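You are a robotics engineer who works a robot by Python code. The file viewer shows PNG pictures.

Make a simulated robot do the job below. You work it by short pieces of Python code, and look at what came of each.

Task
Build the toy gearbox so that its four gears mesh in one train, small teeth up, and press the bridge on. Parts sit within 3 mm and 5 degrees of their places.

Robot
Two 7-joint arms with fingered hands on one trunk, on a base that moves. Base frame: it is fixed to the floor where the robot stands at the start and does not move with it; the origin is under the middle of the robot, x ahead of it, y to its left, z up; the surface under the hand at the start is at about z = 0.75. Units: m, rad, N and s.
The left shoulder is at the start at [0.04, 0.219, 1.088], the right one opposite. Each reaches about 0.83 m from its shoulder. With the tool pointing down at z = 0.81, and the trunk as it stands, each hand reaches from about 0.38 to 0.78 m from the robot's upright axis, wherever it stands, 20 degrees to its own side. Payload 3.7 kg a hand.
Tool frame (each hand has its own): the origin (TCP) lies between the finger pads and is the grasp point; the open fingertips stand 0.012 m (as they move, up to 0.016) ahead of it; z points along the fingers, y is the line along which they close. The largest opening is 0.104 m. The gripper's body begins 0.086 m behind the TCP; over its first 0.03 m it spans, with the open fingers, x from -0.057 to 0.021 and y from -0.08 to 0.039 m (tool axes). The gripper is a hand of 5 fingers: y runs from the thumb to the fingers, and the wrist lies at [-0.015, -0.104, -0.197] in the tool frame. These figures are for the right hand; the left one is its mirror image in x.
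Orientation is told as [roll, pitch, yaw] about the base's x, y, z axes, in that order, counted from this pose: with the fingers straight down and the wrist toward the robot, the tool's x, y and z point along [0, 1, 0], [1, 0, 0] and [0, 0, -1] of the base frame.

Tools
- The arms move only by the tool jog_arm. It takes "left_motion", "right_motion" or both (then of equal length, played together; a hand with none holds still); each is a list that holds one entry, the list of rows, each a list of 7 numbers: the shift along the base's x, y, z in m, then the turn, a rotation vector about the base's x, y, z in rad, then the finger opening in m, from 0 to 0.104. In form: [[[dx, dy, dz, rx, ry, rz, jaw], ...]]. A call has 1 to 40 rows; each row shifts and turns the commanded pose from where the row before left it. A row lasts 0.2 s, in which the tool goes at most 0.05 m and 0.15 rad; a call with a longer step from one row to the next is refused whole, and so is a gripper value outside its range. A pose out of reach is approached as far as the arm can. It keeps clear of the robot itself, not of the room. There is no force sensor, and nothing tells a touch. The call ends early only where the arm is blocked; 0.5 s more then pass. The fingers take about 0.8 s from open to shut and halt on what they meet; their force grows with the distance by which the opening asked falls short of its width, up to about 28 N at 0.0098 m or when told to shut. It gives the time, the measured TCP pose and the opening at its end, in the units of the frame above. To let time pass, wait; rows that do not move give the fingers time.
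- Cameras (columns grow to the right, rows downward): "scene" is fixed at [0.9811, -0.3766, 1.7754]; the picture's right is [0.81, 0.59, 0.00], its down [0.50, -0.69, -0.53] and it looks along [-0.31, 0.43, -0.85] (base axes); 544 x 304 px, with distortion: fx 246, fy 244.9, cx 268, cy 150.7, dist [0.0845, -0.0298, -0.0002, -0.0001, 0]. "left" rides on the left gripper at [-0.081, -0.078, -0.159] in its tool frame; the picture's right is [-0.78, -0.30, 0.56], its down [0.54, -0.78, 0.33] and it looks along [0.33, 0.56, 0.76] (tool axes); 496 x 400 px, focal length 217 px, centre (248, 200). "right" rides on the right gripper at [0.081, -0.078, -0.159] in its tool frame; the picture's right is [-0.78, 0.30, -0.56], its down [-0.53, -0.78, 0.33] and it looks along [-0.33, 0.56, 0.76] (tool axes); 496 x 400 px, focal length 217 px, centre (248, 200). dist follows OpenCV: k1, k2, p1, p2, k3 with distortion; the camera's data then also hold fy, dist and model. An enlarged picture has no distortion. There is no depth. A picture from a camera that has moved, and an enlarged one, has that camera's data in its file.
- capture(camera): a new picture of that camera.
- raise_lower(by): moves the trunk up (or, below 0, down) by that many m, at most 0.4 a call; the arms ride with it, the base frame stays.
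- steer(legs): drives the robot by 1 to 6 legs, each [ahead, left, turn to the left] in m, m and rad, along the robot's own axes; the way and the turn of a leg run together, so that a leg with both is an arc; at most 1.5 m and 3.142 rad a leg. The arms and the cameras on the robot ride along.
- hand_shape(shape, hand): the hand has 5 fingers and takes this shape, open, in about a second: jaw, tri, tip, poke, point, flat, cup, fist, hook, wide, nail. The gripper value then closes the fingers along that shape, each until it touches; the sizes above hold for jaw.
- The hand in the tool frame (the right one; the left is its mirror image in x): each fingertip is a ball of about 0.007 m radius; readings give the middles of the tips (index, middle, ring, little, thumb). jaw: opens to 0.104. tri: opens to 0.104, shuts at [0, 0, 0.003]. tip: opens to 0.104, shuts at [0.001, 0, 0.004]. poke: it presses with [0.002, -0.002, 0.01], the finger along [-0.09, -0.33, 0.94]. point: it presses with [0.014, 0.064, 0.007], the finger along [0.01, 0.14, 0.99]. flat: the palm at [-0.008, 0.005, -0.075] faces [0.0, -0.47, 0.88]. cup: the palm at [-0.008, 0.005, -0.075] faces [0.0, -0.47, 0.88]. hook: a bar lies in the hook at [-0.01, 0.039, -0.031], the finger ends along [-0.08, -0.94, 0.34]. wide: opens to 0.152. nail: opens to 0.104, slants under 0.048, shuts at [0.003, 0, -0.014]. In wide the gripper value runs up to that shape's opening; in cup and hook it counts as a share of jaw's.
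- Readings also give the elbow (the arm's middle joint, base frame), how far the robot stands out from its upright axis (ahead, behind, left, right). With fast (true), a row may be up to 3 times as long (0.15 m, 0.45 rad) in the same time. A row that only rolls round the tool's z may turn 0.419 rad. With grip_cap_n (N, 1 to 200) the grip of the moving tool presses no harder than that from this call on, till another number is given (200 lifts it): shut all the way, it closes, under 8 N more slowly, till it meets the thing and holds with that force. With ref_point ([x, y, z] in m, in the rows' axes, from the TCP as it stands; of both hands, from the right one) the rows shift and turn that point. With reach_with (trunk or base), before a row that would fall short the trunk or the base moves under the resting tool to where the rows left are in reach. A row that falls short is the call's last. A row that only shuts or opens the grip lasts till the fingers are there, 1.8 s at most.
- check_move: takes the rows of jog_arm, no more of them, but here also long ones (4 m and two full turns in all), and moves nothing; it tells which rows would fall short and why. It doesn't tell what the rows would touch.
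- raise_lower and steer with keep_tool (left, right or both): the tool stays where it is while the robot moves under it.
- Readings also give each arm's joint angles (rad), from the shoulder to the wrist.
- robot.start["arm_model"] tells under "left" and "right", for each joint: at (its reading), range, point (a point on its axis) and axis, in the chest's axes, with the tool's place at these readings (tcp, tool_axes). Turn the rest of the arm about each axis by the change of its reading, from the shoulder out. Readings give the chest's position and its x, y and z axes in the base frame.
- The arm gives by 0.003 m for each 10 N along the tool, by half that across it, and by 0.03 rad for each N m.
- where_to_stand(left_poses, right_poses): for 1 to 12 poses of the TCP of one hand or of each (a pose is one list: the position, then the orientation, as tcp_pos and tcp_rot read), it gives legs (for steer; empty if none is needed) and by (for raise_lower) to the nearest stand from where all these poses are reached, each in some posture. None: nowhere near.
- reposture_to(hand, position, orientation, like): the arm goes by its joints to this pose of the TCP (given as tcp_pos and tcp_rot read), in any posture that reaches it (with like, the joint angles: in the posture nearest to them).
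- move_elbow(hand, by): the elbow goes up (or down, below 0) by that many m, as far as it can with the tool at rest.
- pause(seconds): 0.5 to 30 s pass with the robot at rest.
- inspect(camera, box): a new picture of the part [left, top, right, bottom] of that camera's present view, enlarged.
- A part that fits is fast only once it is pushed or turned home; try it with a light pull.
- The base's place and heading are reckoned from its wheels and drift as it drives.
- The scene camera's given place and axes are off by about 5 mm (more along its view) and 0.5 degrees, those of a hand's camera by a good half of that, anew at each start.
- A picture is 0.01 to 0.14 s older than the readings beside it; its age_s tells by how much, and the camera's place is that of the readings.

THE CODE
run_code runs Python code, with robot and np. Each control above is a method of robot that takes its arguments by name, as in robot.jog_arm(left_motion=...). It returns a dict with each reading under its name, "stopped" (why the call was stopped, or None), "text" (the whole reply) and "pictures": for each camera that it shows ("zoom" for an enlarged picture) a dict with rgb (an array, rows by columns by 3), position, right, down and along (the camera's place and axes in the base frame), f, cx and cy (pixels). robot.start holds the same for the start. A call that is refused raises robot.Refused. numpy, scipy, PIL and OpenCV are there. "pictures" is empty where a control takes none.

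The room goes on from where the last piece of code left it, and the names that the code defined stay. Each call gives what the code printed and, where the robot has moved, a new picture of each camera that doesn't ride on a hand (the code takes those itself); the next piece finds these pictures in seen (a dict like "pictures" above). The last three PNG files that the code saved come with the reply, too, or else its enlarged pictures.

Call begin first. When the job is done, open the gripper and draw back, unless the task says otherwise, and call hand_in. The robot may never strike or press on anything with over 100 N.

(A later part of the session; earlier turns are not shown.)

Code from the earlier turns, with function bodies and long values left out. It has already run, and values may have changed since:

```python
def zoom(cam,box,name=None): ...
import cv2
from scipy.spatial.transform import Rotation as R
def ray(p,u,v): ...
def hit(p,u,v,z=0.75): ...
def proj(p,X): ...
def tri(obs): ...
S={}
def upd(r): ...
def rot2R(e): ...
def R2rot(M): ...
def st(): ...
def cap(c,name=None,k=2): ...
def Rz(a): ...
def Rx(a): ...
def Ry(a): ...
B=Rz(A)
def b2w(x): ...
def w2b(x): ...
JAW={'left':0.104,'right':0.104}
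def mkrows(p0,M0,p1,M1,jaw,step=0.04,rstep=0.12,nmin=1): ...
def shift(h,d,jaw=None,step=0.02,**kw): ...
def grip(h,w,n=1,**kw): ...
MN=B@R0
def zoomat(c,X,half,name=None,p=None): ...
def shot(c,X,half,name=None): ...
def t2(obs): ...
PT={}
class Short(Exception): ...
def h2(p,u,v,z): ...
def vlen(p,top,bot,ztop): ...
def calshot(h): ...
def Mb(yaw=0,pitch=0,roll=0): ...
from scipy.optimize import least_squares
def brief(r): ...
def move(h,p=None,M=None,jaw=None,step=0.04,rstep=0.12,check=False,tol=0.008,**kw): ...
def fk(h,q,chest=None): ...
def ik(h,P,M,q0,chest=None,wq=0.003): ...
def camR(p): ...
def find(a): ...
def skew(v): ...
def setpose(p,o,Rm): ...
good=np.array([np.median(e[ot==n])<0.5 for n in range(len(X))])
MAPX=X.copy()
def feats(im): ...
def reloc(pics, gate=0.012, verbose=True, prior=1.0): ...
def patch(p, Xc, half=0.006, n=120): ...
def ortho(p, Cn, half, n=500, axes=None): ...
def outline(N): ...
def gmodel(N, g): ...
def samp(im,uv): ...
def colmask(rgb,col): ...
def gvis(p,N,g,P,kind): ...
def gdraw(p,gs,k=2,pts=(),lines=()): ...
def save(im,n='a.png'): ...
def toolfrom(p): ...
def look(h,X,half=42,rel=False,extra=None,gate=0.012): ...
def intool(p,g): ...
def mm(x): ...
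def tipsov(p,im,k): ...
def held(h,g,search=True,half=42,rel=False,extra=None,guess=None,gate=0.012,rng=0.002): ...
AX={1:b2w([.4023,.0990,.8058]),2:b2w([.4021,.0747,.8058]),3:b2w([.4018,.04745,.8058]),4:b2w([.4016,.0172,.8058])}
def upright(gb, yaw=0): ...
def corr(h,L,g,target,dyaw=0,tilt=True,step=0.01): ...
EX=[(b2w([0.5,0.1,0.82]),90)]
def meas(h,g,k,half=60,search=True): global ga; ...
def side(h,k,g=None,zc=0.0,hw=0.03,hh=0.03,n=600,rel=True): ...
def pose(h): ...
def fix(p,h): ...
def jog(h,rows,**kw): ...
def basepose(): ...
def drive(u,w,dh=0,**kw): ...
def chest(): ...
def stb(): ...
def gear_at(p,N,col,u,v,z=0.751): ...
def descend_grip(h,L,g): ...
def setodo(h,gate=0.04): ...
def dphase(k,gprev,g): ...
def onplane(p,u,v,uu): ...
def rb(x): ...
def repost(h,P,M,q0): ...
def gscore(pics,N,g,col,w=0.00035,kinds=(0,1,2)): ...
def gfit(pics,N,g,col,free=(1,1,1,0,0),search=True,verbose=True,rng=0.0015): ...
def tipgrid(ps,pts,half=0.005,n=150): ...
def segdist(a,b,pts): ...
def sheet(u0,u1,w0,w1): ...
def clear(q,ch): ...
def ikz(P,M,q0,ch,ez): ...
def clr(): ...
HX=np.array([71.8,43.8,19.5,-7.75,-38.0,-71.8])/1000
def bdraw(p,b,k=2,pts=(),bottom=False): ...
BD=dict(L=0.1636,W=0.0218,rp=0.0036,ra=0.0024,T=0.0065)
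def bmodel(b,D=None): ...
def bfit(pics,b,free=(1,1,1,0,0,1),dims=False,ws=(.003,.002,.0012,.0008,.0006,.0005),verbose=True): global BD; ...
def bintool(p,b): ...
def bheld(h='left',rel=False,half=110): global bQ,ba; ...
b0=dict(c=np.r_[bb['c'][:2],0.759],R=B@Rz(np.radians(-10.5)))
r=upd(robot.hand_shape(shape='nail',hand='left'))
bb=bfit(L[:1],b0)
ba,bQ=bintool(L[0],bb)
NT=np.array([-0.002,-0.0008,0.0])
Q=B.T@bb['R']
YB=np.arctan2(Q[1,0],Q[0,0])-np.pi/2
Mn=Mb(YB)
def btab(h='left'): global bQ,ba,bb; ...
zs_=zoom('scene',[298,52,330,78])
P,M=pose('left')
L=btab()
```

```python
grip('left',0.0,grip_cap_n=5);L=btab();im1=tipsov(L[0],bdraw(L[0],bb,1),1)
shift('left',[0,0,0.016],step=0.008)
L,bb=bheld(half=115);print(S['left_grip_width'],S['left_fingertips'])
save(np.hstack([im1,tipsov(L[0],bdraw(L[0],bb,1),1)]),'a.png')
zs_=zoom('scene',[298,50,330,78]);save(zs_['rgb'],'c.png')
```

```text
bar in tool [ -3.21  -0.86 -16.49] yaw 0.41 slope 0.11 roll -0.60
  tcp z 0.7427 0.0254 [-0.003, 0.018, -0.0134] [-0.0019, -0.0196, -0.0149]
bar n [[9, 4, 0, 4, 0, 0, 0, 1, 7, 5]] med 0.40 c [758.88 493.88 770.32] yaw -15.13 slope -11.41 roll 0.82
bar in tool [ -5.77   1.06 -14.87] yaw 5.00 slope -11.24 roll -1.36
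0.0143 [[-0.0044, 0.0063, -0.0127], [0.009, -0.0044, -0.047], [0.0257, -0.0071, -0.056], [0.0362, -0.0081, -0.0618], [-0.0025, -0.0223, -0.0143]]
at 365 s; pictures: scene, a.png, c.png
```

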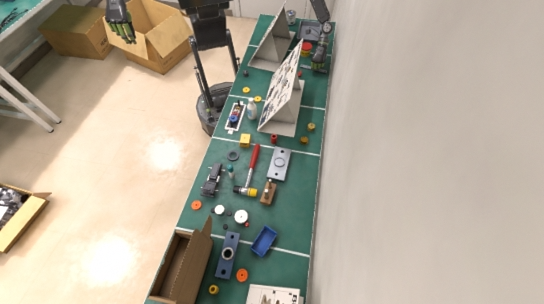

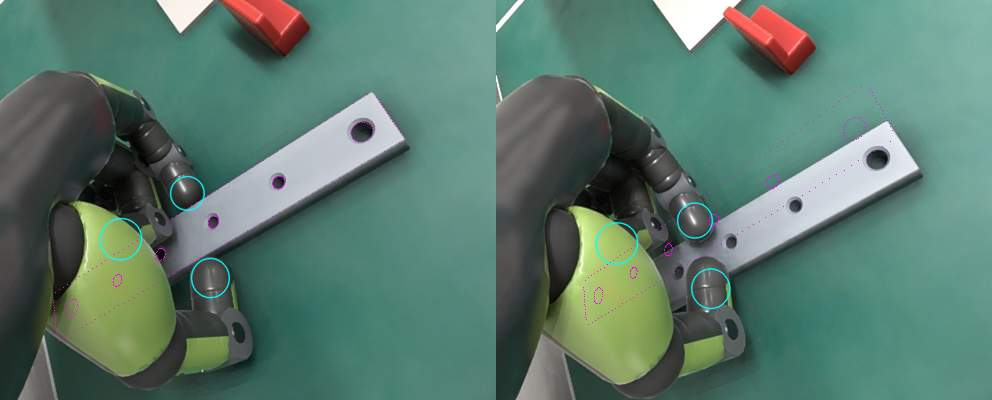

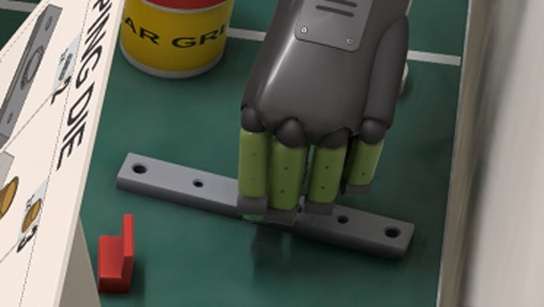

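```python
def bclick(p,pts,idx,z=0.759):
    H_=np.array([hit(p,u,v,z) for u,v in pts]);d=(H_[0]-H_[-1])*np.sign(HX[idx[0]]-HX[idx[-1]]);Rb=Rz(np.arctan2(d[1],d[0]))
    return dict(c=np.mean(H_-np.outer(HX[idx],Rb[:,0]),0),R=Rb)
b0=bclick(L[0],[(731-496,241),(795-496,205),(877-496,158)],[3,4,5])
bb=bfit(L[:1],b0,free=(1,)*6);ba,bQ=bintool(L[0],bb)
upd(robot.pause(seconds=0.5));print(S['left_grip_width'],S['left_fingertips'])
P,M=pose('left');z=look('left',P+M@[0,0,-0.012],45)[0]
save(tipsov(z,bdraw(z,bb),2),'a.png')
```

```text
bar n [[29, 31, 0, 14, 0, 0, 22, 23, 22, 23]] med 0.22 c [761.98 499.57 758.74] yaw -10.84 slope 0.08 roll 0.63
bar in tool [-3.66 -5.19 -3.35] yaw 0.82 slope 0.29 roll -1.16
0.0 [[-0.0047, 0.0034, -0.0124], [0.009, -0.0044, -0.047], [0.0245, -0.0067, -0.055], [0.0362, -0.0081, -0.0618], [-0.0033, -0.0108, -0.0151]]
at 366 s; pictures: scene, a.png
```

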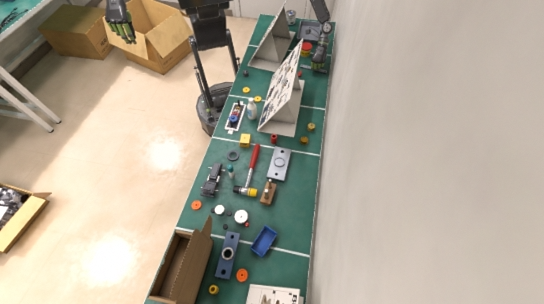

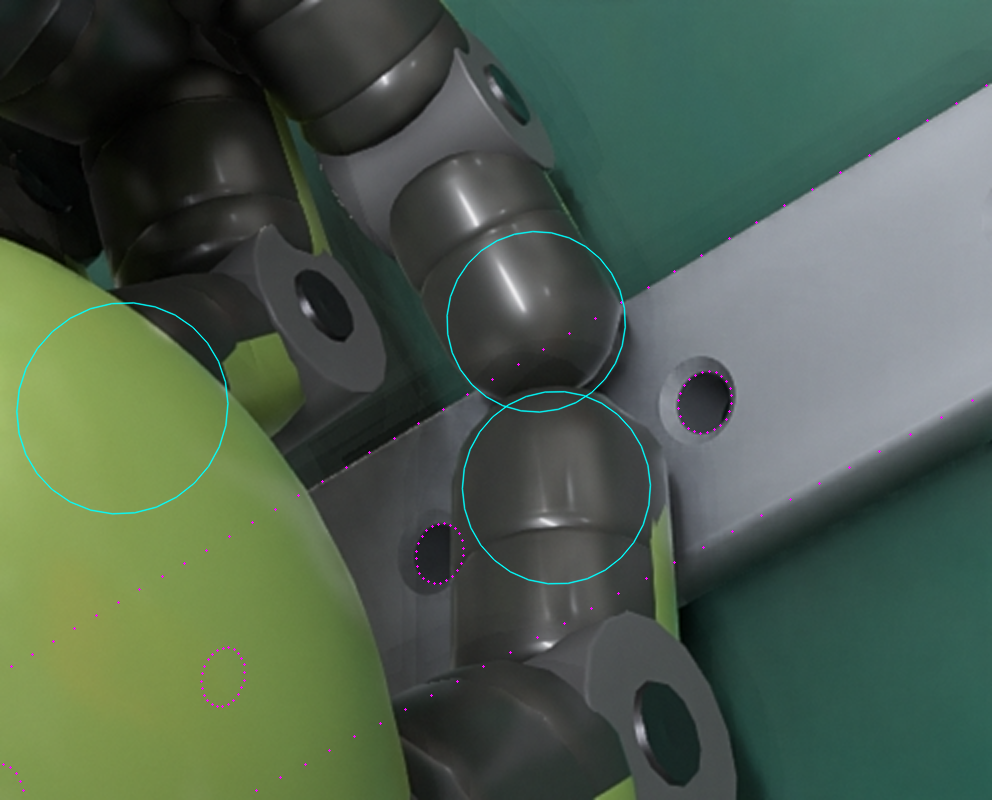

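```python
shift('left',[0,0,0.012],step=0.006)
grip('left',0.032,n=5)
L=btab();P,M=toolfrom(L[0]);Q=B.T@bb['R'];YB=np.arctan2(Q[1,0],Q[0,0])-np.pi/2
NT=np.array([-0.0025,-0.0008,0.0])
dR=Rz(-np.arctan2(bQ[1,0],bQ[0,0]))
jog('left',mkrows(P,M,bb['c']-dR@M@(NT+[0,0,-0.004]),dR@M,JAW['left'],0.005))
L=btab();P,M=toolfrom(L[0]);shift('left',M@(ba-NT-[0,0,-0.0135]),step=0.003)
L=btab();P,M=toolfrom(L[0]);shift('left',M@(ba-NT-[0,0,-0.0162]),step=0.001)
L=btab()
grip('left',0.0,grip_cap_n=6);upd(robot.pause(seconds=1.0));L=btab()
grip('left',0.0,grip_cap_n=9,n=3);L=btab()
P,M=pose('left');z=look('left',P+M@[0,0,-0.012],50)[0]
save(tipsov(z,bdraw(z,bb),2),'a.png')
```

```text
bar in tool [-3.5  -6.1   8.93] yaw 0.88 slope 0.26 roll -1.19
  tcp z 0.7678 0.032 [-0.0016, 0.0227, -0.0141] [-0.0018, -0.0235, -0.0149]
bar in tool [-2.98 -0.77 -4.36] yaw -0.09 slope 0.45 roll -1.18
  tcp z 0.7546 0.032 [-0.0016, 0.0227, -0.0141] [-0.0018, -0.0235, -0.0149]
bar in tool [ -1.21  -0.76 -12.94] yaw -0.10 slope 0.44 roll -1.15
  tcp z 0.7464 0.032 [-0.0016, 0.0227, -0.0141] [-0.0018, -0.0235, -0.0149]
bar in tool [ -3.27  -1.11 -15.83] yaw -0.15 slope 0.46 roll -1.16
  tcp z 0.743 0.0321 [-0.0016, 0.0227, -0.0141] [-0.0018, -0.0235, -0.0149]
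bar in tool [ -3.24  -1.09 -15.02] yaw -0.17 slope 0.44 roll -1.16
  tcp z 0.745 0.0156 [-0.0029, 0.0151, -0.0123] [-0.0032, -0.0171, -0.015]
bar in tool [ -3.41  -1.09 -14.99] yaw 0.08 slope 0.43 roll -1.13
  tcp z 0.745 0.0155 [-0.0029, 0.0151, -0.0123] [-0.0032, -0.0171, -0.015]
at 375 s; pictures: scene, a.png
```

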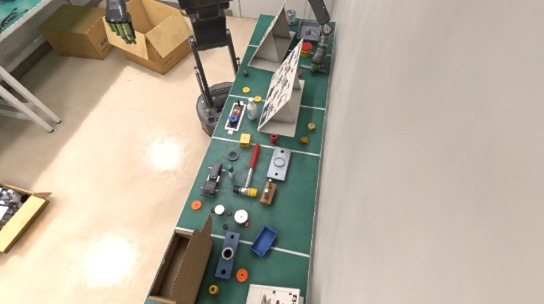

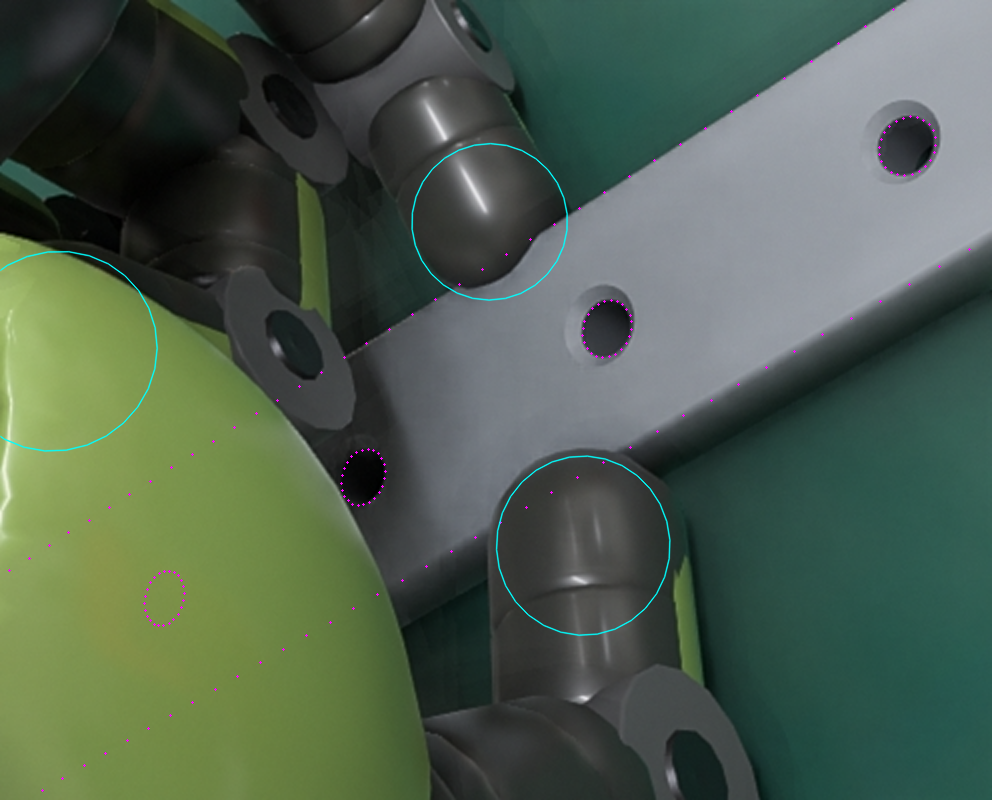

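```python
shift('left',[0,0,0.005],step=0.001)
L,bb=bheld(half=115);print(S['left_grip_width'],S['left_fingertips'][0],S['left_fingertips'][4])
shift('left',[0,0,0.008],step=0.002)
L,bb=bheld(half=115);print(S['left_grip_width'],S['left_fingertips'][0],S['left_fingertips'][4])
upd(robot.pause(seconds=2))
L,bb=bheld(half=115);print(S['left_grip_width'],S['left_fingertips'][0],S['left_fingertips'][4])
save(tipsov(L[0],bdraw(L[0],bb),2),'a.png')
zs_=zoom('scene',[298,50,330,78]);save(zs_['rgb'],'c.png')
```

```text
bar n [[31, 31, 0, 14, 0, 0, 0, 24, 23, 24]] med 0.21 c [761.37 500.04 760.53] yaw -11.11 slope 0.46 roll -0.06
bar in tool [ -3.67  -1.24 -14.37] yaw 0.08 slope 0.90 roll -0.42
0.0144 [-0.003, 0.0144, -0.0131] [-0.0025, -0.0162, -0.0142]
bar n [[31, 31, 0, 14, 0, 0, 0, 24, 22, 24]] med 0.18 c [761.09 499.78 770.5 ] yaw -10.77 slope 1.02 roll -0.08
bar in tool [ -3.74  -1.38 -14.6 ] yaw -0.18 slope 1.35 roll -0.38
0.0144 [-0.003, 0.0144, -0.0131] [-0.0025, -0.0162, -0.0142]
bar n [[31, 31, 0, 14, 0, 0, 0, 24, 22, 23]] med 0.21 c [761.55 499.83 770.88] yaw -10.78 slope 1.01 roll -0.24
bar in tool [ -3.74  -1.34 -14.49] yaw -0.17 slope 1.35 roll -0.23
0.0144 [-0.003, 0.0144, -0.0131] [-0.0025, -0.0162, -0.0142]
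at 379 s; pictures: scene, a.png, c.png
```

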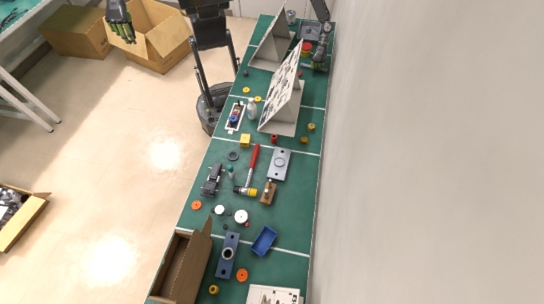

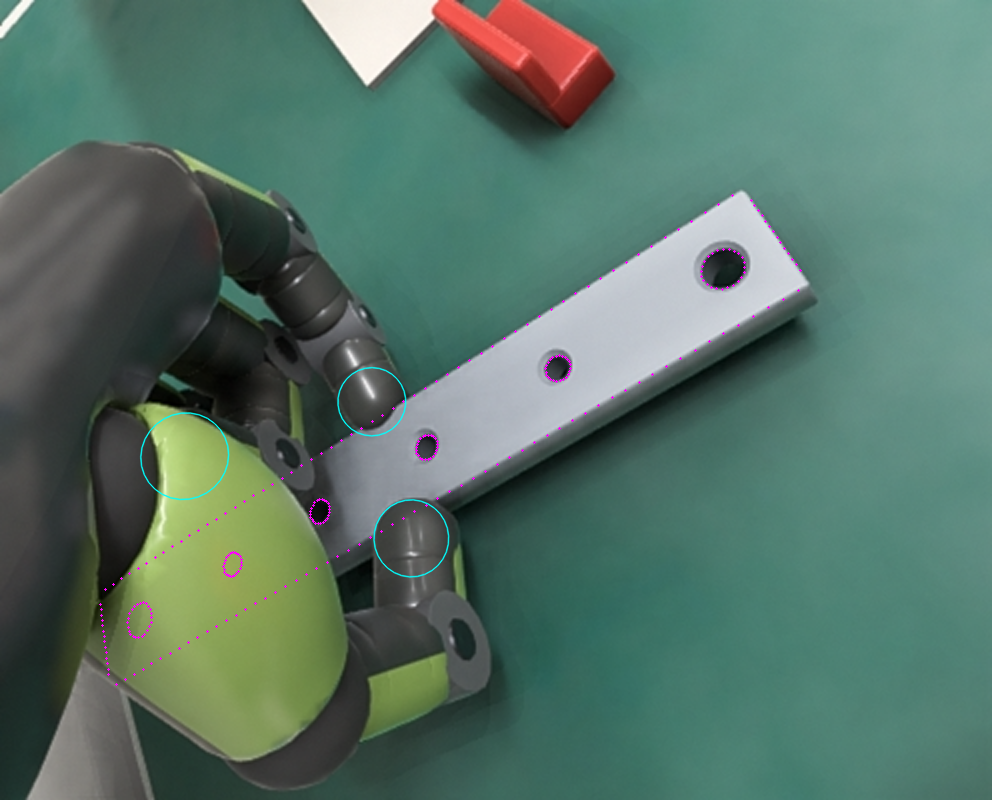

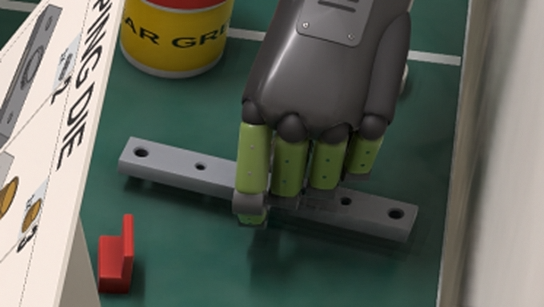

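```python
jog('left',[list(b2w(d))+[0,0,0,0.0] for d in([-0.01,0.005,0.005],[0,0.01,0],[0,-0.01,0.008],[0,0,-0.008],[-0.008,0.005,0])])
L,bb=bheld(half=115);assert abs(ba[2]+0.0145)<0.0008
P,M=pose('left')
for z in(0.85,0.95,1.04,1.10):
    move('left',np.r_[P[:2],z],M,step=0.015);assert clr()>0.04
L,bb=bheld(half=115);print(S['left_grip_width']);stb()
save(bdraw(L[0],bb,1),'a.png')
```

```text
bar n [[31, 32, 0, 14, 0, 0, 0, 24, 24, 24]] med 0.21 c [744.37 510.11 775.58] yaw -10.64 slope 1.42 roll -0.44
bar in tool [ -3.7   -1.32 -14.53] yaw -0.25 slope 1.69 roll -0.08
clear [0.136 0.155] elbow [0.615 0.792 1.21 ] q [ 0.54  1.54 -1.13  1.43  2.44 -0.69 -1.41]
clear [0.166 0.195] elbow [0.602 0.816 1.255] q [ 0.62  1.7  -1.01  1.57  2.34 -0.83 -1.19]
clear [0.18  0.218] elbow [0.591 0.828 1.277] q [ 0.71  1.78 -0.86  1.6   2.28 -1.03 -1.03]
clear [0.179 0.216] elbow [0.59  0.831 1.275] q [ 0.81  1.76 -0.75  1.58  2.21 -1.21 -0.91]
bar n [[30, 28, 0, 13, 0, 0, 5, 24, 24, 18]] med 0.19 c [ 743.26  509.01 1113.36] yaw -10.83 slope 1.51 roll 0.09
bar in tool [ -3.7  -1.3 -14.5] yaw -0.07 slope 1.83 roll -0.60
0.0144
left [ 746.  507. 1100.] [-0.004 -0.01  -1.762] 0.0144 elbow [ 594.  832. 1274.] q [ 0.81  1.76 -0.75  1.58  2.21 -1.21 -0.91]
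right [   5.   62. 1140.] [-0.003 -0.099 -1.257] 0.0226 elbow [-316.  263. 1238.] q [ 1.12  1.57 -0.72  2.33  1.23 -1.43  0.96]
base [ 0.118  0.578 -1.05 ] chest z 1.2306 out [0.444, 0.292, 0.645, 0.602]
at 387 s; pictures: scene, a.png
```

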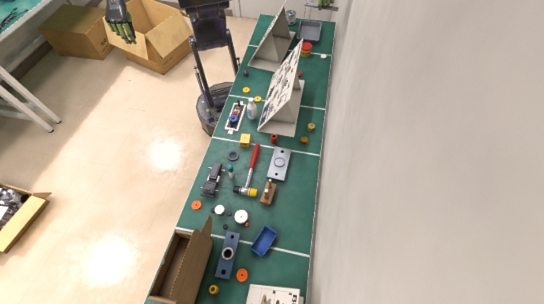

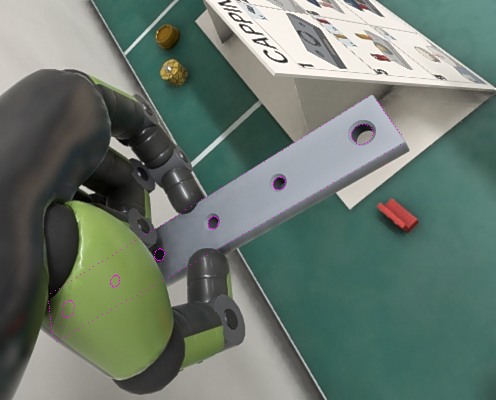

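```python
move('left',rb([0.46,0.34,1.10]),Mb(-1.05-0.2),step=0.02,rstep=0.06);clr()
drive(-0.17,0.50,-1.05)
L,bb=bheld(half=115);assert abs(ba[2]+0.0145)<0.001
u,w,h_=basepose();drive(u,w,0)
drive(-0.196,0.03)
r=upd(robot.raise_lower(by=-0.12));brief(r)
L,bb=bheld(half=115);stb()
move('left',b2w([0.33,0.20,0.93]),MN,step=0.02,rstep=0.06)
L=setodo('left',0.05)
save(gdraw(L[0],[],2,pts=list(AX.values())+[PT['PL'],PT['PR']]));stb()
```

```text
clear [0.115 0.146] elbow [0.636 0.714 1.176] q [ 0.92  1.24 -0.56  2.01  1.27 -1.42  0.42]

base [-0.163  0.504 -1.05 ]
bar n [[28, 26, 0, 14, 0, 0, 0, 18, 24, 17]] med 0.28 c [ 355.06  267.99 1114.16] yaw 15.63 slope 3.08 roll 1.07
bar in tool [ -3.22  -1.05 -13.74] yaw 2.76 slope 2.97 roll -0.81

base [-0.158  0.504 -0.   ]

base [-0.2    0.037 -0.009]

bar n [[25, 22, 0, 14, 0, 0, 0, 7, 22, 19]] med 0.25 c [259.74 365.86 993.83] yaw 77.21 slope 1.72 roll -0.31
bar in tool [ -3.32  -0.82 -12.98] yaw 1.29 slope 1.64 roll 0.66
left [262. 370. 982.] [ 0.002  0.006 -0.2  ] 0.0136 elbow [ -60.  552. 1056.] q [ 0.92  1.25 -0.56  2.01  1.28 -1.42  0.42]
right [ 190. -326. 1019.] [ 0.    -0.099 -0.209] 0.0226 elbow [-142. -504. 1121.] q [ 1.12  1.57 -0.72  2.33  1.23 -1.43  0.96]
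base [-0.2    0.037 -0.009] chest z 1.1107 out [0.517, 0.375, 0.591, 0.603]
reloc n 368 inl 292 med 0.26 d mm [ 4.7  0.8 -1. ] mrad [-3.2 -2.5 -5.2]
reloc n 359 inl 293 med 0.25 d mm [-0.  0. -0.] mrad [ 0. -0. -0.]
odo 0.01428446015936271 [-0.52 -5.94  0.  ]
left [333. 201. 928.] [ 0.001 -0.001  0.   ] 0.0136 elbow [ 76. 436. 998.] q [ 1.07  0.66 -0.86  1.92  0.74 -1.66  0.88]
right [ 197. -327. 1018.] [ 0.    -0.097 -0.202] 0.0226 elbow [-134. -506. 1121.] q [ 1.12  1.57 -0.72  2.33  1.23 -1.43  0.96]
base [-0.195  0.035 -0.003] chest z 1.111 out [0.586, 0.375, 0.476, 0.604]
at 403 s; pictures: scene, a.png
```

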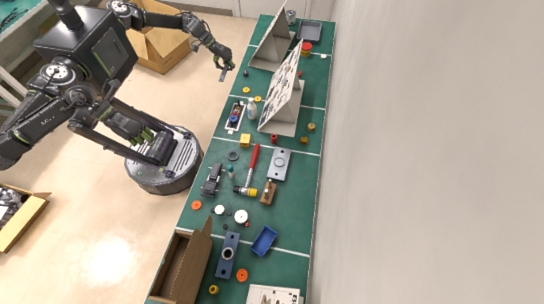

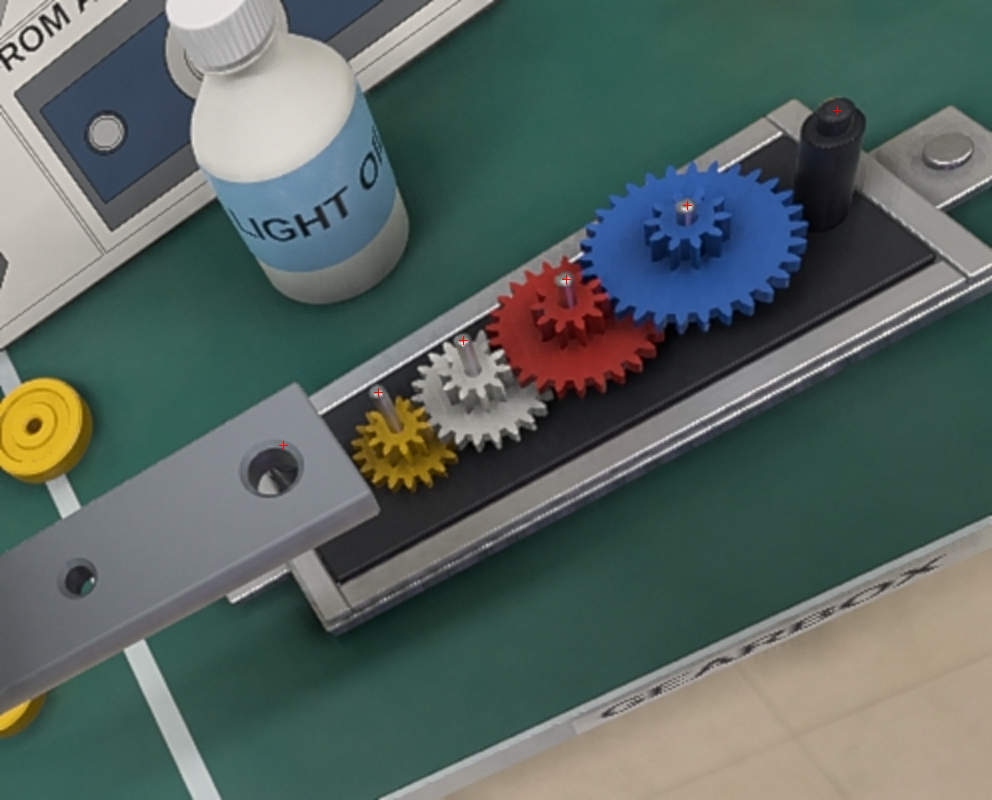

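```python
Pb=MAPX[good]@B;s_=(Pb[:,0]>0.45)&(Pb[:,0]<0.5)&(abs(Pb[:,1]-0.08)<0.035)&(Pb[:,2]>0.765)&(Pb[:,2]<0.83);print('bottle front',np.sort(Pb[s_,0])[:6].round(4),Pb[s_,1].mean())
L,bb=bheld(half=115,rel=True)
ctr=(PT['pl']+PT['pr'])/2;dirx=b2w([0.0011*1+0.0003,0.1436,0]);dirx/=np.linalg.norm(dirx)
# target from the axle line
axs=np.array([AX[k] for k in(1,2,3,4)]);ctr=np.mean(axs-np.outer(HX[1:5],dirx),0);print('centre',mm(w2b(ctr)),mm(w2b((PT['pl']+PT['pr'])/2)))
RT=Rz(np.arctan2(dirx[1],dirx[0]));ZSH=0.8022
def bcorr(L,b,gap,step=0.01,off=(0,0),rot=True,extra=None):
    P,M=toolfrom(L[0]);dR=RT@b['R'].T if rot else np.eye(3)
    if extra is not None: dR=extra@dR
    T=np.r_[ctr[:2],ZSH+BD['T']+gap]+b2w([off[0],off[1],0])
    jog('left',mkrows(P,M,T+dR@(P-b['c']),dR@M,JAW['left'],step,0.03))
P,M=pose('left');move('left',b2w([0.375,0.07,0.87]),M,step=0.015)
L,bb=bheld(half=115,rel=True)
bcorr(L,bb,0.025)
move('right',b2w([0.27,-0.20,0.96]),Mb(0,-0.35))
move('right',b2w([0.27,-0.12,0.87]),Mb(0,-0.6))
move('right',b2w([0.255,-0.04,0.80]),Mb(0,-0.88))
L,bb=bheld(half=115,rel=True);print('bar-target',mm(w2b(bb['c']-ctr))[:2],bb['c'][2]-BD['T']-ZSH)
def bside(zc=0.812,n=1400,hh=0.022):
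    Xc=np.r_[ctr[:2],zc];LL=look('right',Xc,72,rel=True,extra=[(b2w([0.55,0.15,0.85]),90)])
    return LL,ortho(LL[0],Xc,(0.0875,hh),n,axes=(-dirx,np.array([0,0,-1.])))
LL,im=bside(0.82,hh=0.035);print(mm(w2b(LL[0]['position'])))
save(bdraw(L[0],bb,2,pts=list(AX.values())+[PT['PL'],PT['PR']]),'a.png');save(im,'b.png')
```

```text
bottle front [0.4634 0.4636 0.4641 0.4641 0.4649 0.465 ] 0.08300265151652024
reloc n 341 inl 284 med 0.25 d mm [ 0.2 -0.1 -0.7] mrad [-0.4  0.  -0.1]
bar n [[19, 19, 0, 11, 0, 0, 0, 3, 21, 19]] med 0.29 c [332.03 197.03 942.58] yaw 89.83 slope 3.55 roll -0.80
bar in tool [ -3.52  -1.69 -14.53] yaw 0.30 slope 3.41 roll 0.56
centre [401.81  54.9  805.8 ] [401.49  54.79 802.25]
reloc n 234 inl 191 med 0.32 d mm [1.1 0.5 0.2] mrad [-1.7  1.7 -0.2]
bar n [[23, 24, 0, 11, 0, 0, 0, 17, 19, 18]] med 0.23 c [374.38  65.81 884.88] yaw 90.23 slope 4.37 roll -1.67
bar in tool [ -3.54  -1.32 -14.25] yaw 0.25 slope 4.17 roll 1.66
reloc n 150 inl 103 med 0.54 d mm [1.1 0.  0.5] mrad [ 0.9 -0.4 -0.6]
bar n [[26, 27, 0, 10, 0, 0, 0, 17, 23, 14]] med 0.22 c [401.11  56.5  833.81] yaw 88.74 slope -1.41 roll 0.67
bar in tool [ -3.43  -1.24 -13.91] yaw 0.74 slope 2.95 roll 0.82
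bar-target [-0.7  1.6] 0.02361336280425852
reloc n 66 inl 38 med 0.7 d mm [ 1.5 -0.2 -1.3] mrad [ 1.4 -2.8  0.3]
[ 88.98  39.72 842.32]
at 412 s; pictures: scene, a.png, b.png
```

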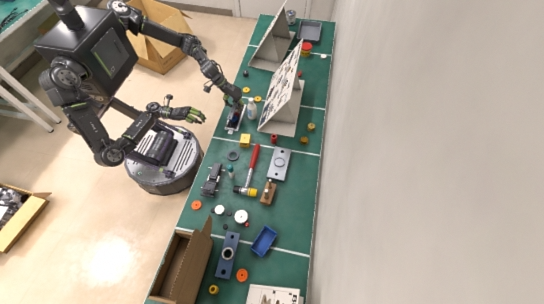

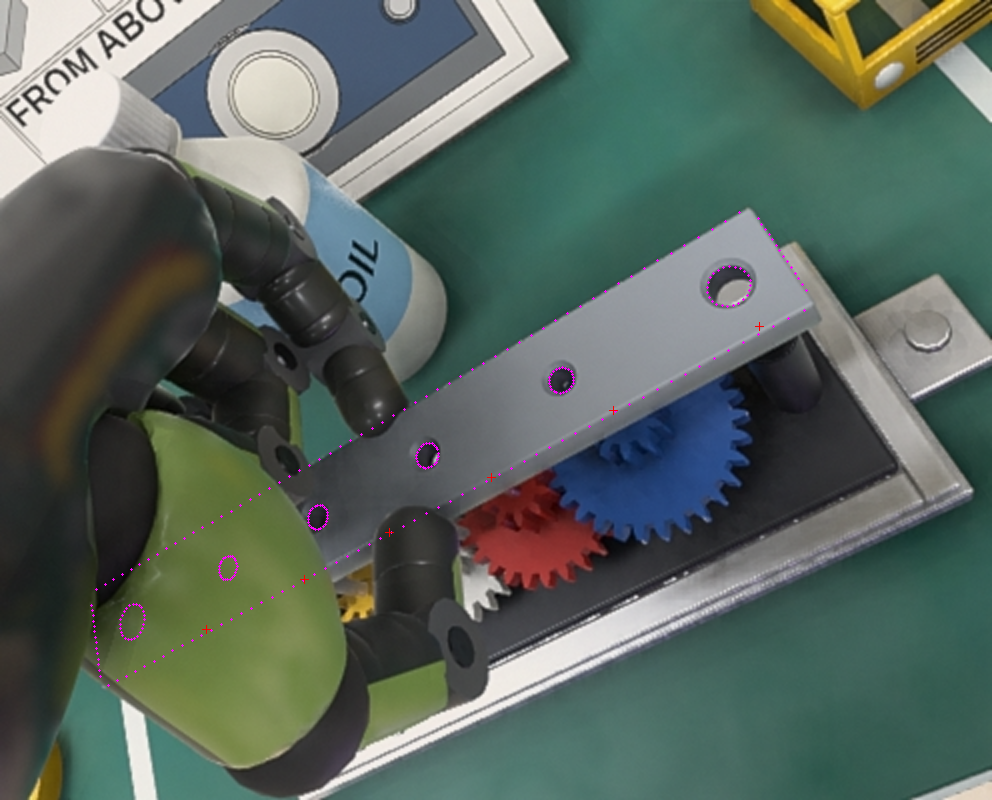

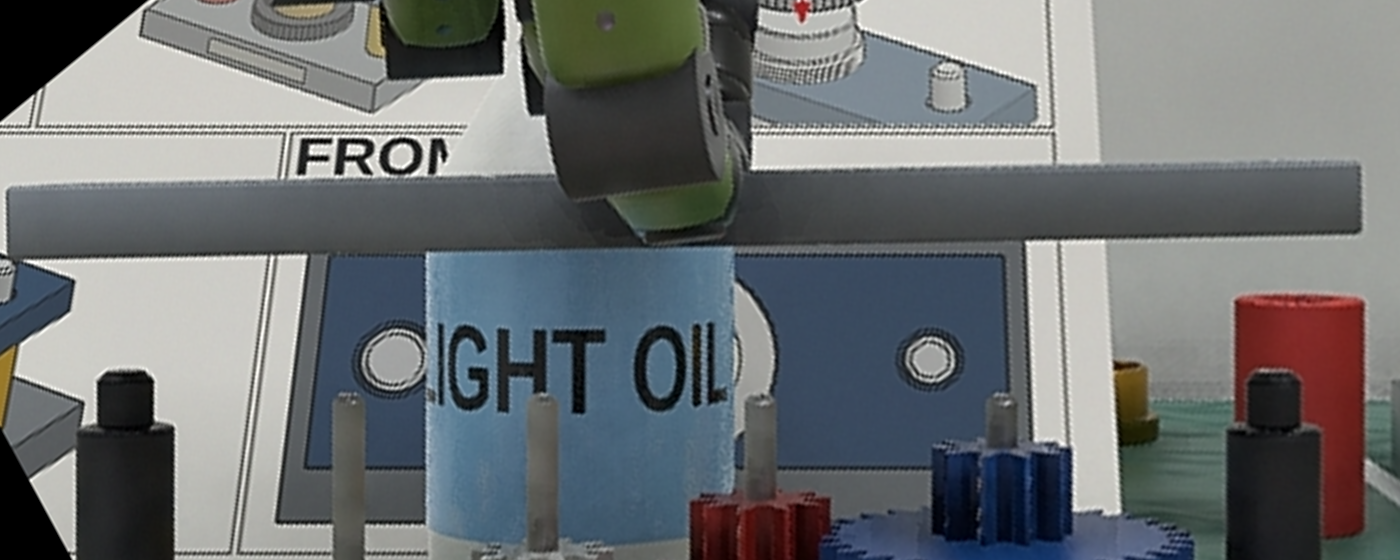

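```python
def bfit2(p,ps,b,ws=(.002,.0012,.0008,.0006,.0005)):
    def app(b,x): return dict(c=b['c']+x[:3]/1000,R=b['R']@R.from_rotvec(x[3:6]/60).as_matrix())
    def smodel(b):
        xs=np.linspace(-.079,.079,70);xs=xs[abs(xs)>0.018];zs=np.linspace(-.0065,-.0015,10);W2=BD['W']/2-0.0002;L2=BD['L']/2
        P=np.vstack([np.c_[xs,0*xs+W2,0*xs-BD['T']],np.c_[0*zs+L2,0*zs+W2,zs],np.c_[0*zs-L2,0*zs+W2,zs]])
        Nn=np.vstack([np.tile([0,0,-1.],(len(xs),1)),np.tile([1.,0,0],(10,1)),np.tile([-1.,0,0],(10,1))])
        return P@b['R'].T+b['c'],Nn@b['R'].T
    for q in(p,ps):
        if 'fl' not in q: q['fl']=cv2.GaussianBlur(q['rgb'].astype(np.float32),(0,0),0.7)
    for w in ws:
        ts=np.linspace(-w,w,41)
        P,Nn,K=bmodel(b);uv=proj(p,(P[:,None]+Nn[:,None]*ts[None,:,None]).reshape(-1,3)).reshape(len(P),41,2)
        gr=-np.gradient(samp(p['fl'],uv).sum(2),axis=1)/(ts[1]-ts[0])/1000;gr[K<4]=abs(gr[K<4]);i=gr.argmax(1);E=P+Nn*ts[i][:,None]
        ins=samp(p['fl'],proj(p,E-Nn*np.where(K<4,0.0008,0.0016)[:,None]))
        v=(i>0)&(i<40)&(gr.max(1)>35)&(ins[:,2]>70)&(ins[:,2]>0.97*ins[:,1])&(K!=0)&(K!=2)&((P-b['c'])@b['R'][:,0]<0.026)
        def nrm(q,E,T): t_=proj(q,E+T*1e-4)-proj(q,E);n2=np.c_[t_[:,1],-t_[:,0]];return n2/np.linalg.norm(n2,axis=1)[:,None]
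        e1,n1=proj(p,E)[v],nrm(p,E,np.cross(b['R'][:,2],Nn))[v]
        P2,N2=smodel(b);uv=proj(ps,(P2[:,None]+N2[:,None]*ts[None,:,None]).reshape(-1,3)).reshape(len(P2),41,2)
        g2=np.linalg.norm(np.gradient(samp(ps['fl'],uv),axis=1),axis=2)/(ts[1]-ts[0])/1000;i=g2.argmax(1);E2=P2+N2*ts[i][:,None];v2=(i>0)&(i<40)&(g2.max(1)>25)
        e2,n2=proj(ps,E2)[v2],nrm(ps,E2,np.cross(b['R'][:,1],N2))[v2]
        def rs(x):
            bb_=app(b,x);return np.r_[((proj(p,bmodel(bb_)[0][v])-e1)*n1).sum(1),1.5*((proj(ps,smodel(bb_)[0][v2])-e2)*n2).sum(1)]
        s_=least_squares(lambda x:np.r_[rs(x),0.05*x],np.zeros(6),loss='cauchy' if w<.001 else 'soft_l1',f_scale=0.5);er=rs(s_.x);b=app(b,s_.x)
    Q=RT.T@b['R'];ends=[b['c']+b['R']@[x,0,-BD['T']]-np.r_[ctr[:2],ZSH]-dirx*x for x in(HX[0],HX[5])]
    print('n',v.sum(),v2.sum(),'med %.2f %.2f'%(np.median(abs(er[:v.sum()])),np.median(abs(er[v.sum():]))),'yaw %.2f slope %.2f roll %.2f'%(np.degrees(Q[1,0]),np.degrees(Q[2,0]),np.degrees(Q[2,1])),'left hole',mm(w2b(ends[0])),'right hole',mm(w2b(ends[1])))
    return b
def bmeas(zc=0.812,hh=0.02):
    global ba,bQ
    P,M=pose('left');L=look('left',P+M@(ba+[-0.03,0,0]),92,rel=True,extra=EX);P,M=toolfrom(L[0])
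    LL,im=bside(zc,hh=hh);b=bfit2(L[0],LL[0],dict(c=P+M@ba,R=M@bQ));ba,bQ=bintool(L[0],b);return L,LL,b,im
b1=dict(c=np.r_[bb['c'][:2],0.8333],R=bb['R'])
bb=bfit2(L[0],LL[0],b1);ba,bQ=bintool(L[0],bb)
bcorr(L,bb,0.0095)
L,LL,bb,im=bmeas()
save(bdraw(L[0],bb,2,pts=list(AX.values())+[PT['PL'],PT['PR']]),'a.png');save(im,'b.png')
```

```text
n 110 71 med 0.42 0.29 yaw -1.12 slope -1.16 roll -4.68 left hole [ 1.56  1.41 21.91] right hole [-1.25  1.49 24.82]
bar in tool [ -3.38  -1.03 -13.64] yaw 1.15 slope 3.21 roll 6.13
reloc n 116 inl 77 med 0.6 d mm [ 1.9 -0.6  0.3] mrad [ 0.9 -1.1  0.9]
reloc n 73 inl 44 med 0.58 d mm [1.  0.4 1.2] mrad [-2.9 -4.  -1.9]
n 128 71 med 0.30 0.28 yaw 0.96 slope -0.13 roll 5.44 left hole [-1.75 -0.12  9.35] right hole [ 0.65 -0.13  9.66]
bar in tool [ -3.38  -1.19 -13.79] yaw 0.52 slope 3.16 roll 0.54
at 413 s; pictures: scene, a.png, b.png
```

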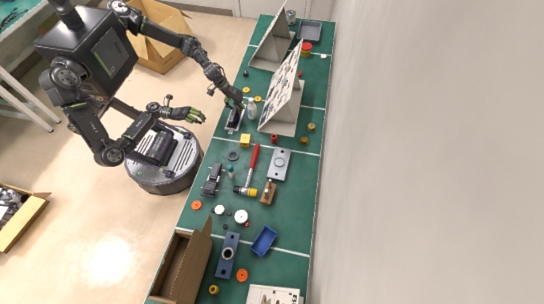

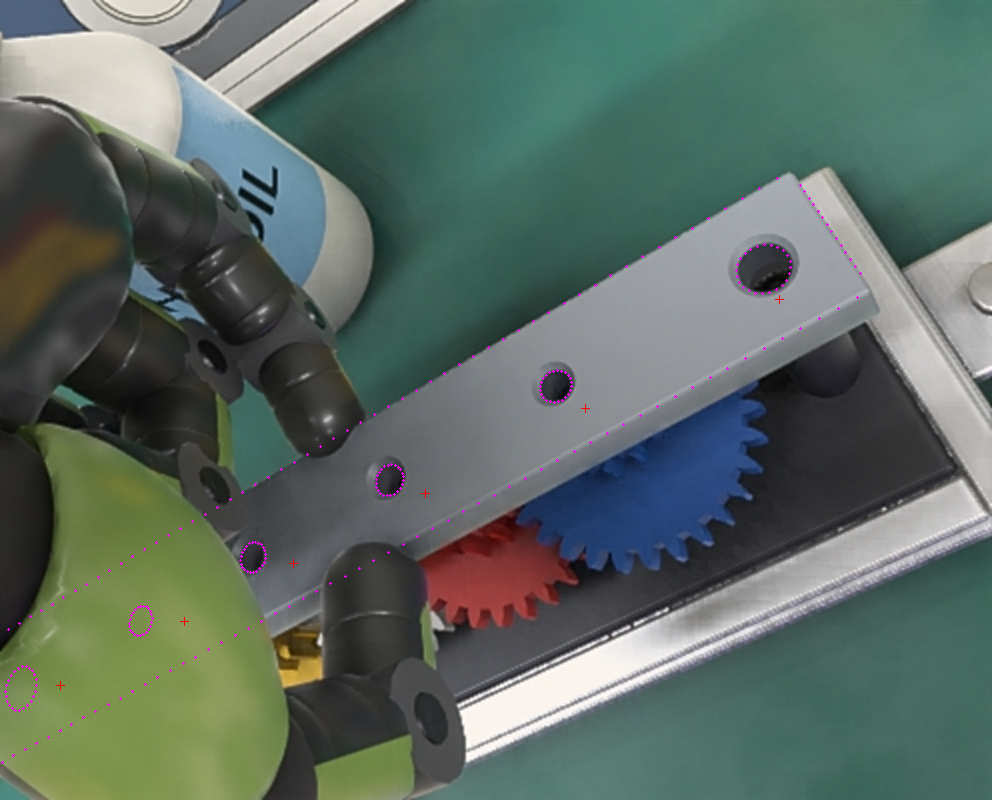

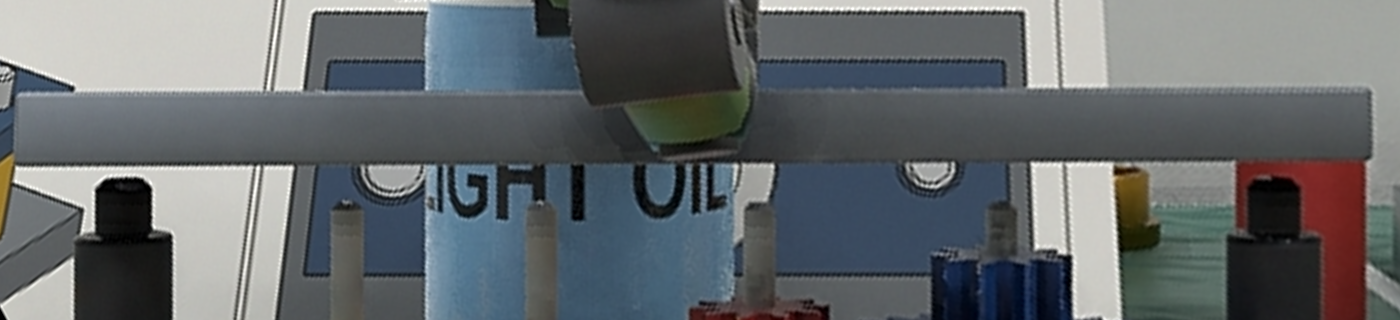

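```python
bcorr(L,bb,0.0098)
L,LL,bb,im=bmeas()
b_own=bfit(L[:1],bb,free=(1,)*6,ws=(.0006,.0005,.0005));bintool(L[0],b_own)
save(bdraw(L[0],bb,2,pts=list(AX.values())+[PT['PL'],PT['PR']]),'a.png');save(im,'b.png');stb()
```

```text
reloc n 136 inl 87 med 0.56 d mm [ 0.  -0.1 -1.1] mrad [ 2.8 -1.2 -0.7]
reloc n 64 inl 41 med 0.61 d mm [ 0.9  0.1 -1. ] mrad [ 0.8 -1.8 -0.8]
n 117 73 med 0.35 0.27 yaw -0.27 slope 0.17 roll 0.16 left hole [ 0.22 -0.46  9.87] right hole [-0.47 -0.45  9.44]
bar in tool [ -3.53  -0.99 -13.57] yaw 0.61 slope 3.28 roll 0.60
bar n [[32, 27, 0, 9, 0, 0, 4, 20, 22, 24]] med 0.24 c [401.39  54.44 820.4 ] yaw 89.08 slope -0.06 roll 0.39
bar in tool [ -3.54  -1.31 -14.11] yaw 0.70 slope 3.04 roll 0.36
left [401.  58. 807.] [-0.053  0.016 -0.002] 0.0136 elbow [117. 307. 955.] q [ 1.02  0.22 -1.06  1.38  0.48 -1.37  0.95]
right [254. -39. 801.] [ 0.002 -0.882  0.002] 0.0226 elbow [ -19. -345.  867.] q [ 0.49  0.58 -1.41  2.05 -0.96 -1.41  1.57]
base [-0.195  0.035 -0.003] chest z 1.1104 out [0.655, 0.375, 0.349, 0.441]
at 414 s; pictures: scene, a.png, b.png
```

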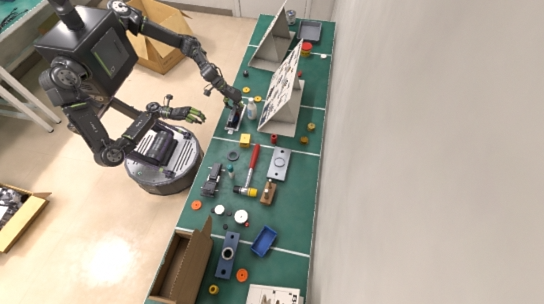

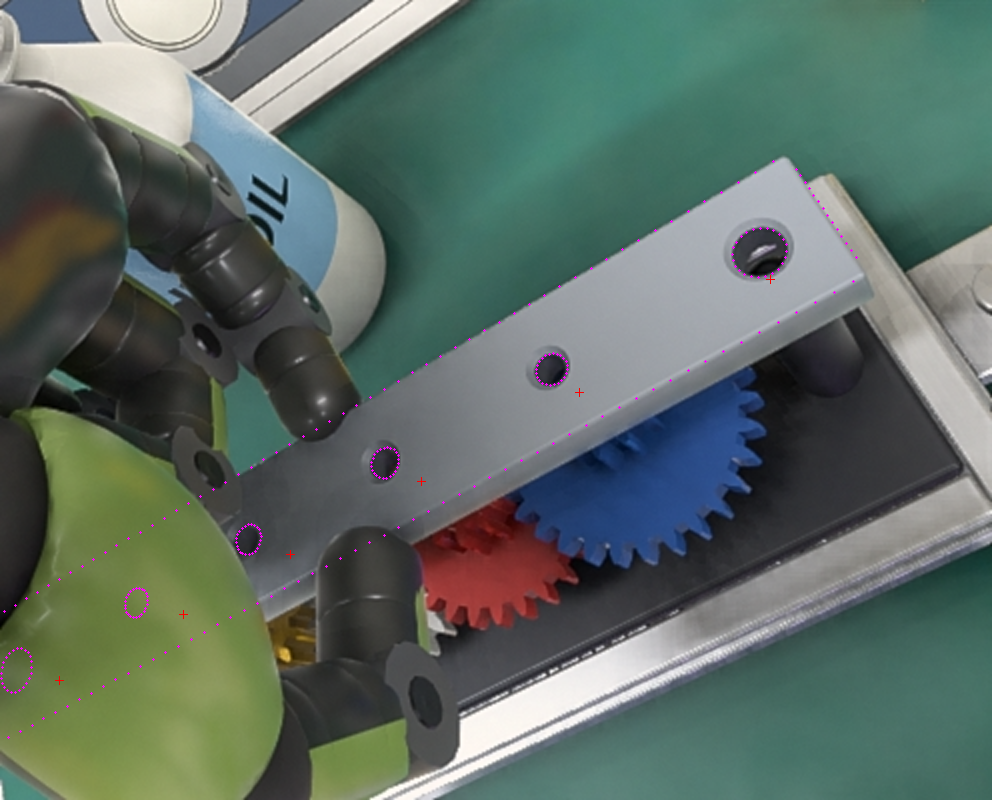

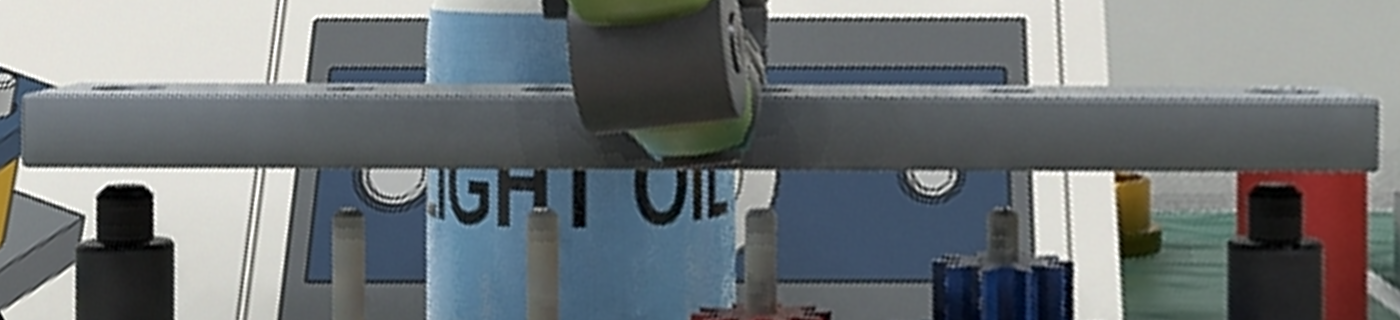

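```python
shift('left',b2w([0.0001,0.0005,-0.001]))
L,LL,bb,im1=bmeas()
shift('left',[0,0,-0.003],step=0.001)
L,LL,bb,im=bmeas()
save(bdraw(L[0],bb,1,pts=list(AX.values())+[PT['PL'],PT['PR']]),'a.png');save(np.vstack([im1,im]),'b.png')
```

```text
reloc n 142 inl 90 med 0.62 d mm [-0.4 -0.  -1.9] mrad [ 2.3 -2.1 -3.1]
reloc n 64 inl 40 med 0.61 d mm [ 0.9 -0.4 -0.4] mrad [ 0.3 -3.7 -1. ]
n 117 71 med 0.33 0.27 yaw -0.22 slope 0.19 roll 0.07 left hole [1.04 0.18 8.7 ] right hole [0.48 0.19 8.23]
bar in tool [ -3.52  -0.96 -13.53] yaw 0.63 slope 3.25 roll 0.80
reloc n 124 inl 86 med 0.56 d mm [ 0.9 -1.3 -1.4] mrad [ 1.8 -0.7 -1. ]
reloc n 60 inl 42 med 0.58 d mm [ 1.1 -0.  -0.9] mrad [ 0.6 -2.2 -0.4]
n 114 70 med 0.33 0.27 yaw -0.22 slope 0.20 roll 0.13 left hole [0.81 0.18 5.67] right hole [0.27 0.19 5.18]
bar in tool [ -3.46  -0.77 -13.09] yaw 0.60 slope 3.25 roll 0.79
at 415 s; pictures: scene, a.png, b.png
```

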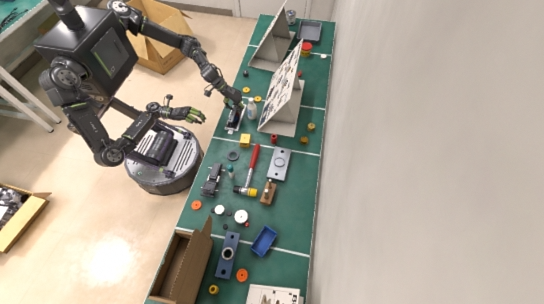

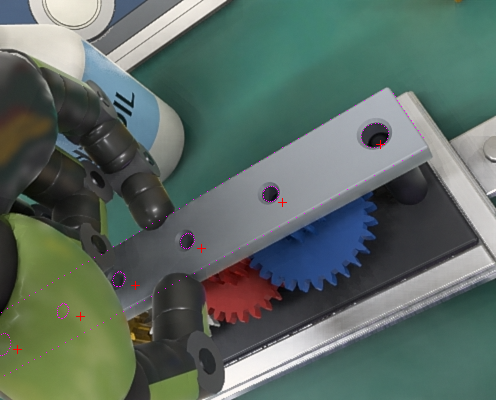

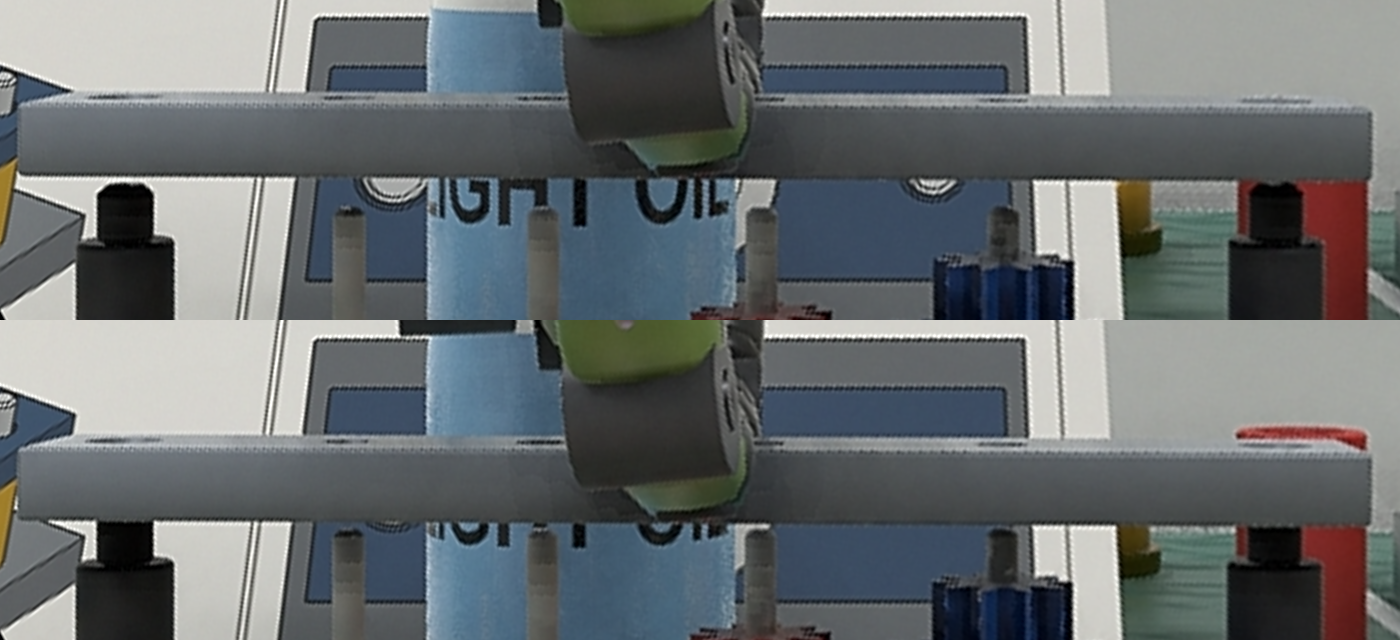

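```python
shift('left',b2w([-0.0004,-0.0001,-0.0005]))
shift('left',[0,0,-0.0015],step=0.0005)
L,LL,bb,im1=bmeas()
shift('left',[0,0,-0.0015],step=0.0005)
L,LL,bb,im=bmeas()
save(bdraw(L[0],bb,1,pts=list(AX.values())+[PT['PL'],PT['PR']]),'a.png');save(np.vstack([im1,im]),'b.png')
```

```text
reloc n 140 inl 96 med 0.6 d mm [ 1.   1.  -1.3] mrad [ 5.2 -2.4 -0.9]
reloc n 56 inl 37 med 0.55 d mm [0.5 0.1 1.2] mrad [-2.6 -4.2 -2.3]
n 114 68 med 0.31 0.42 yaw -0.21 slope -0.76 roll 1.24 left hole [ 0.15 -0.32  3.93] right hole [-0.38 -0.3   5.83]
bar in tool [ -3.42  -1.24 -14.08] yaw 0.57 slope 2.38 roll -0.44
reloc n 137 inl 85 med 0.65 d mm [-0.2  0.4  0.3] mrad [ 4.5 -1.  -1.2]
reloc n 54 inl 33 med 0.59 d mm [0.3 0.4 2.4] mrad [-4.7 -4.8 -3.3]
n 110 73 med 0.26 0.28 yaw 0.06 slope -1.79 roll 1.16 left hole [-0.33 -0.46  1.38] right hole [-0.18 -0.39  5.86]
bar in tool [ -3.28  -1.49 -14.45] yaw 0.37 slope 1.37 roll -0.27
at 418 s; pictures: scene, a.png, b.png
```

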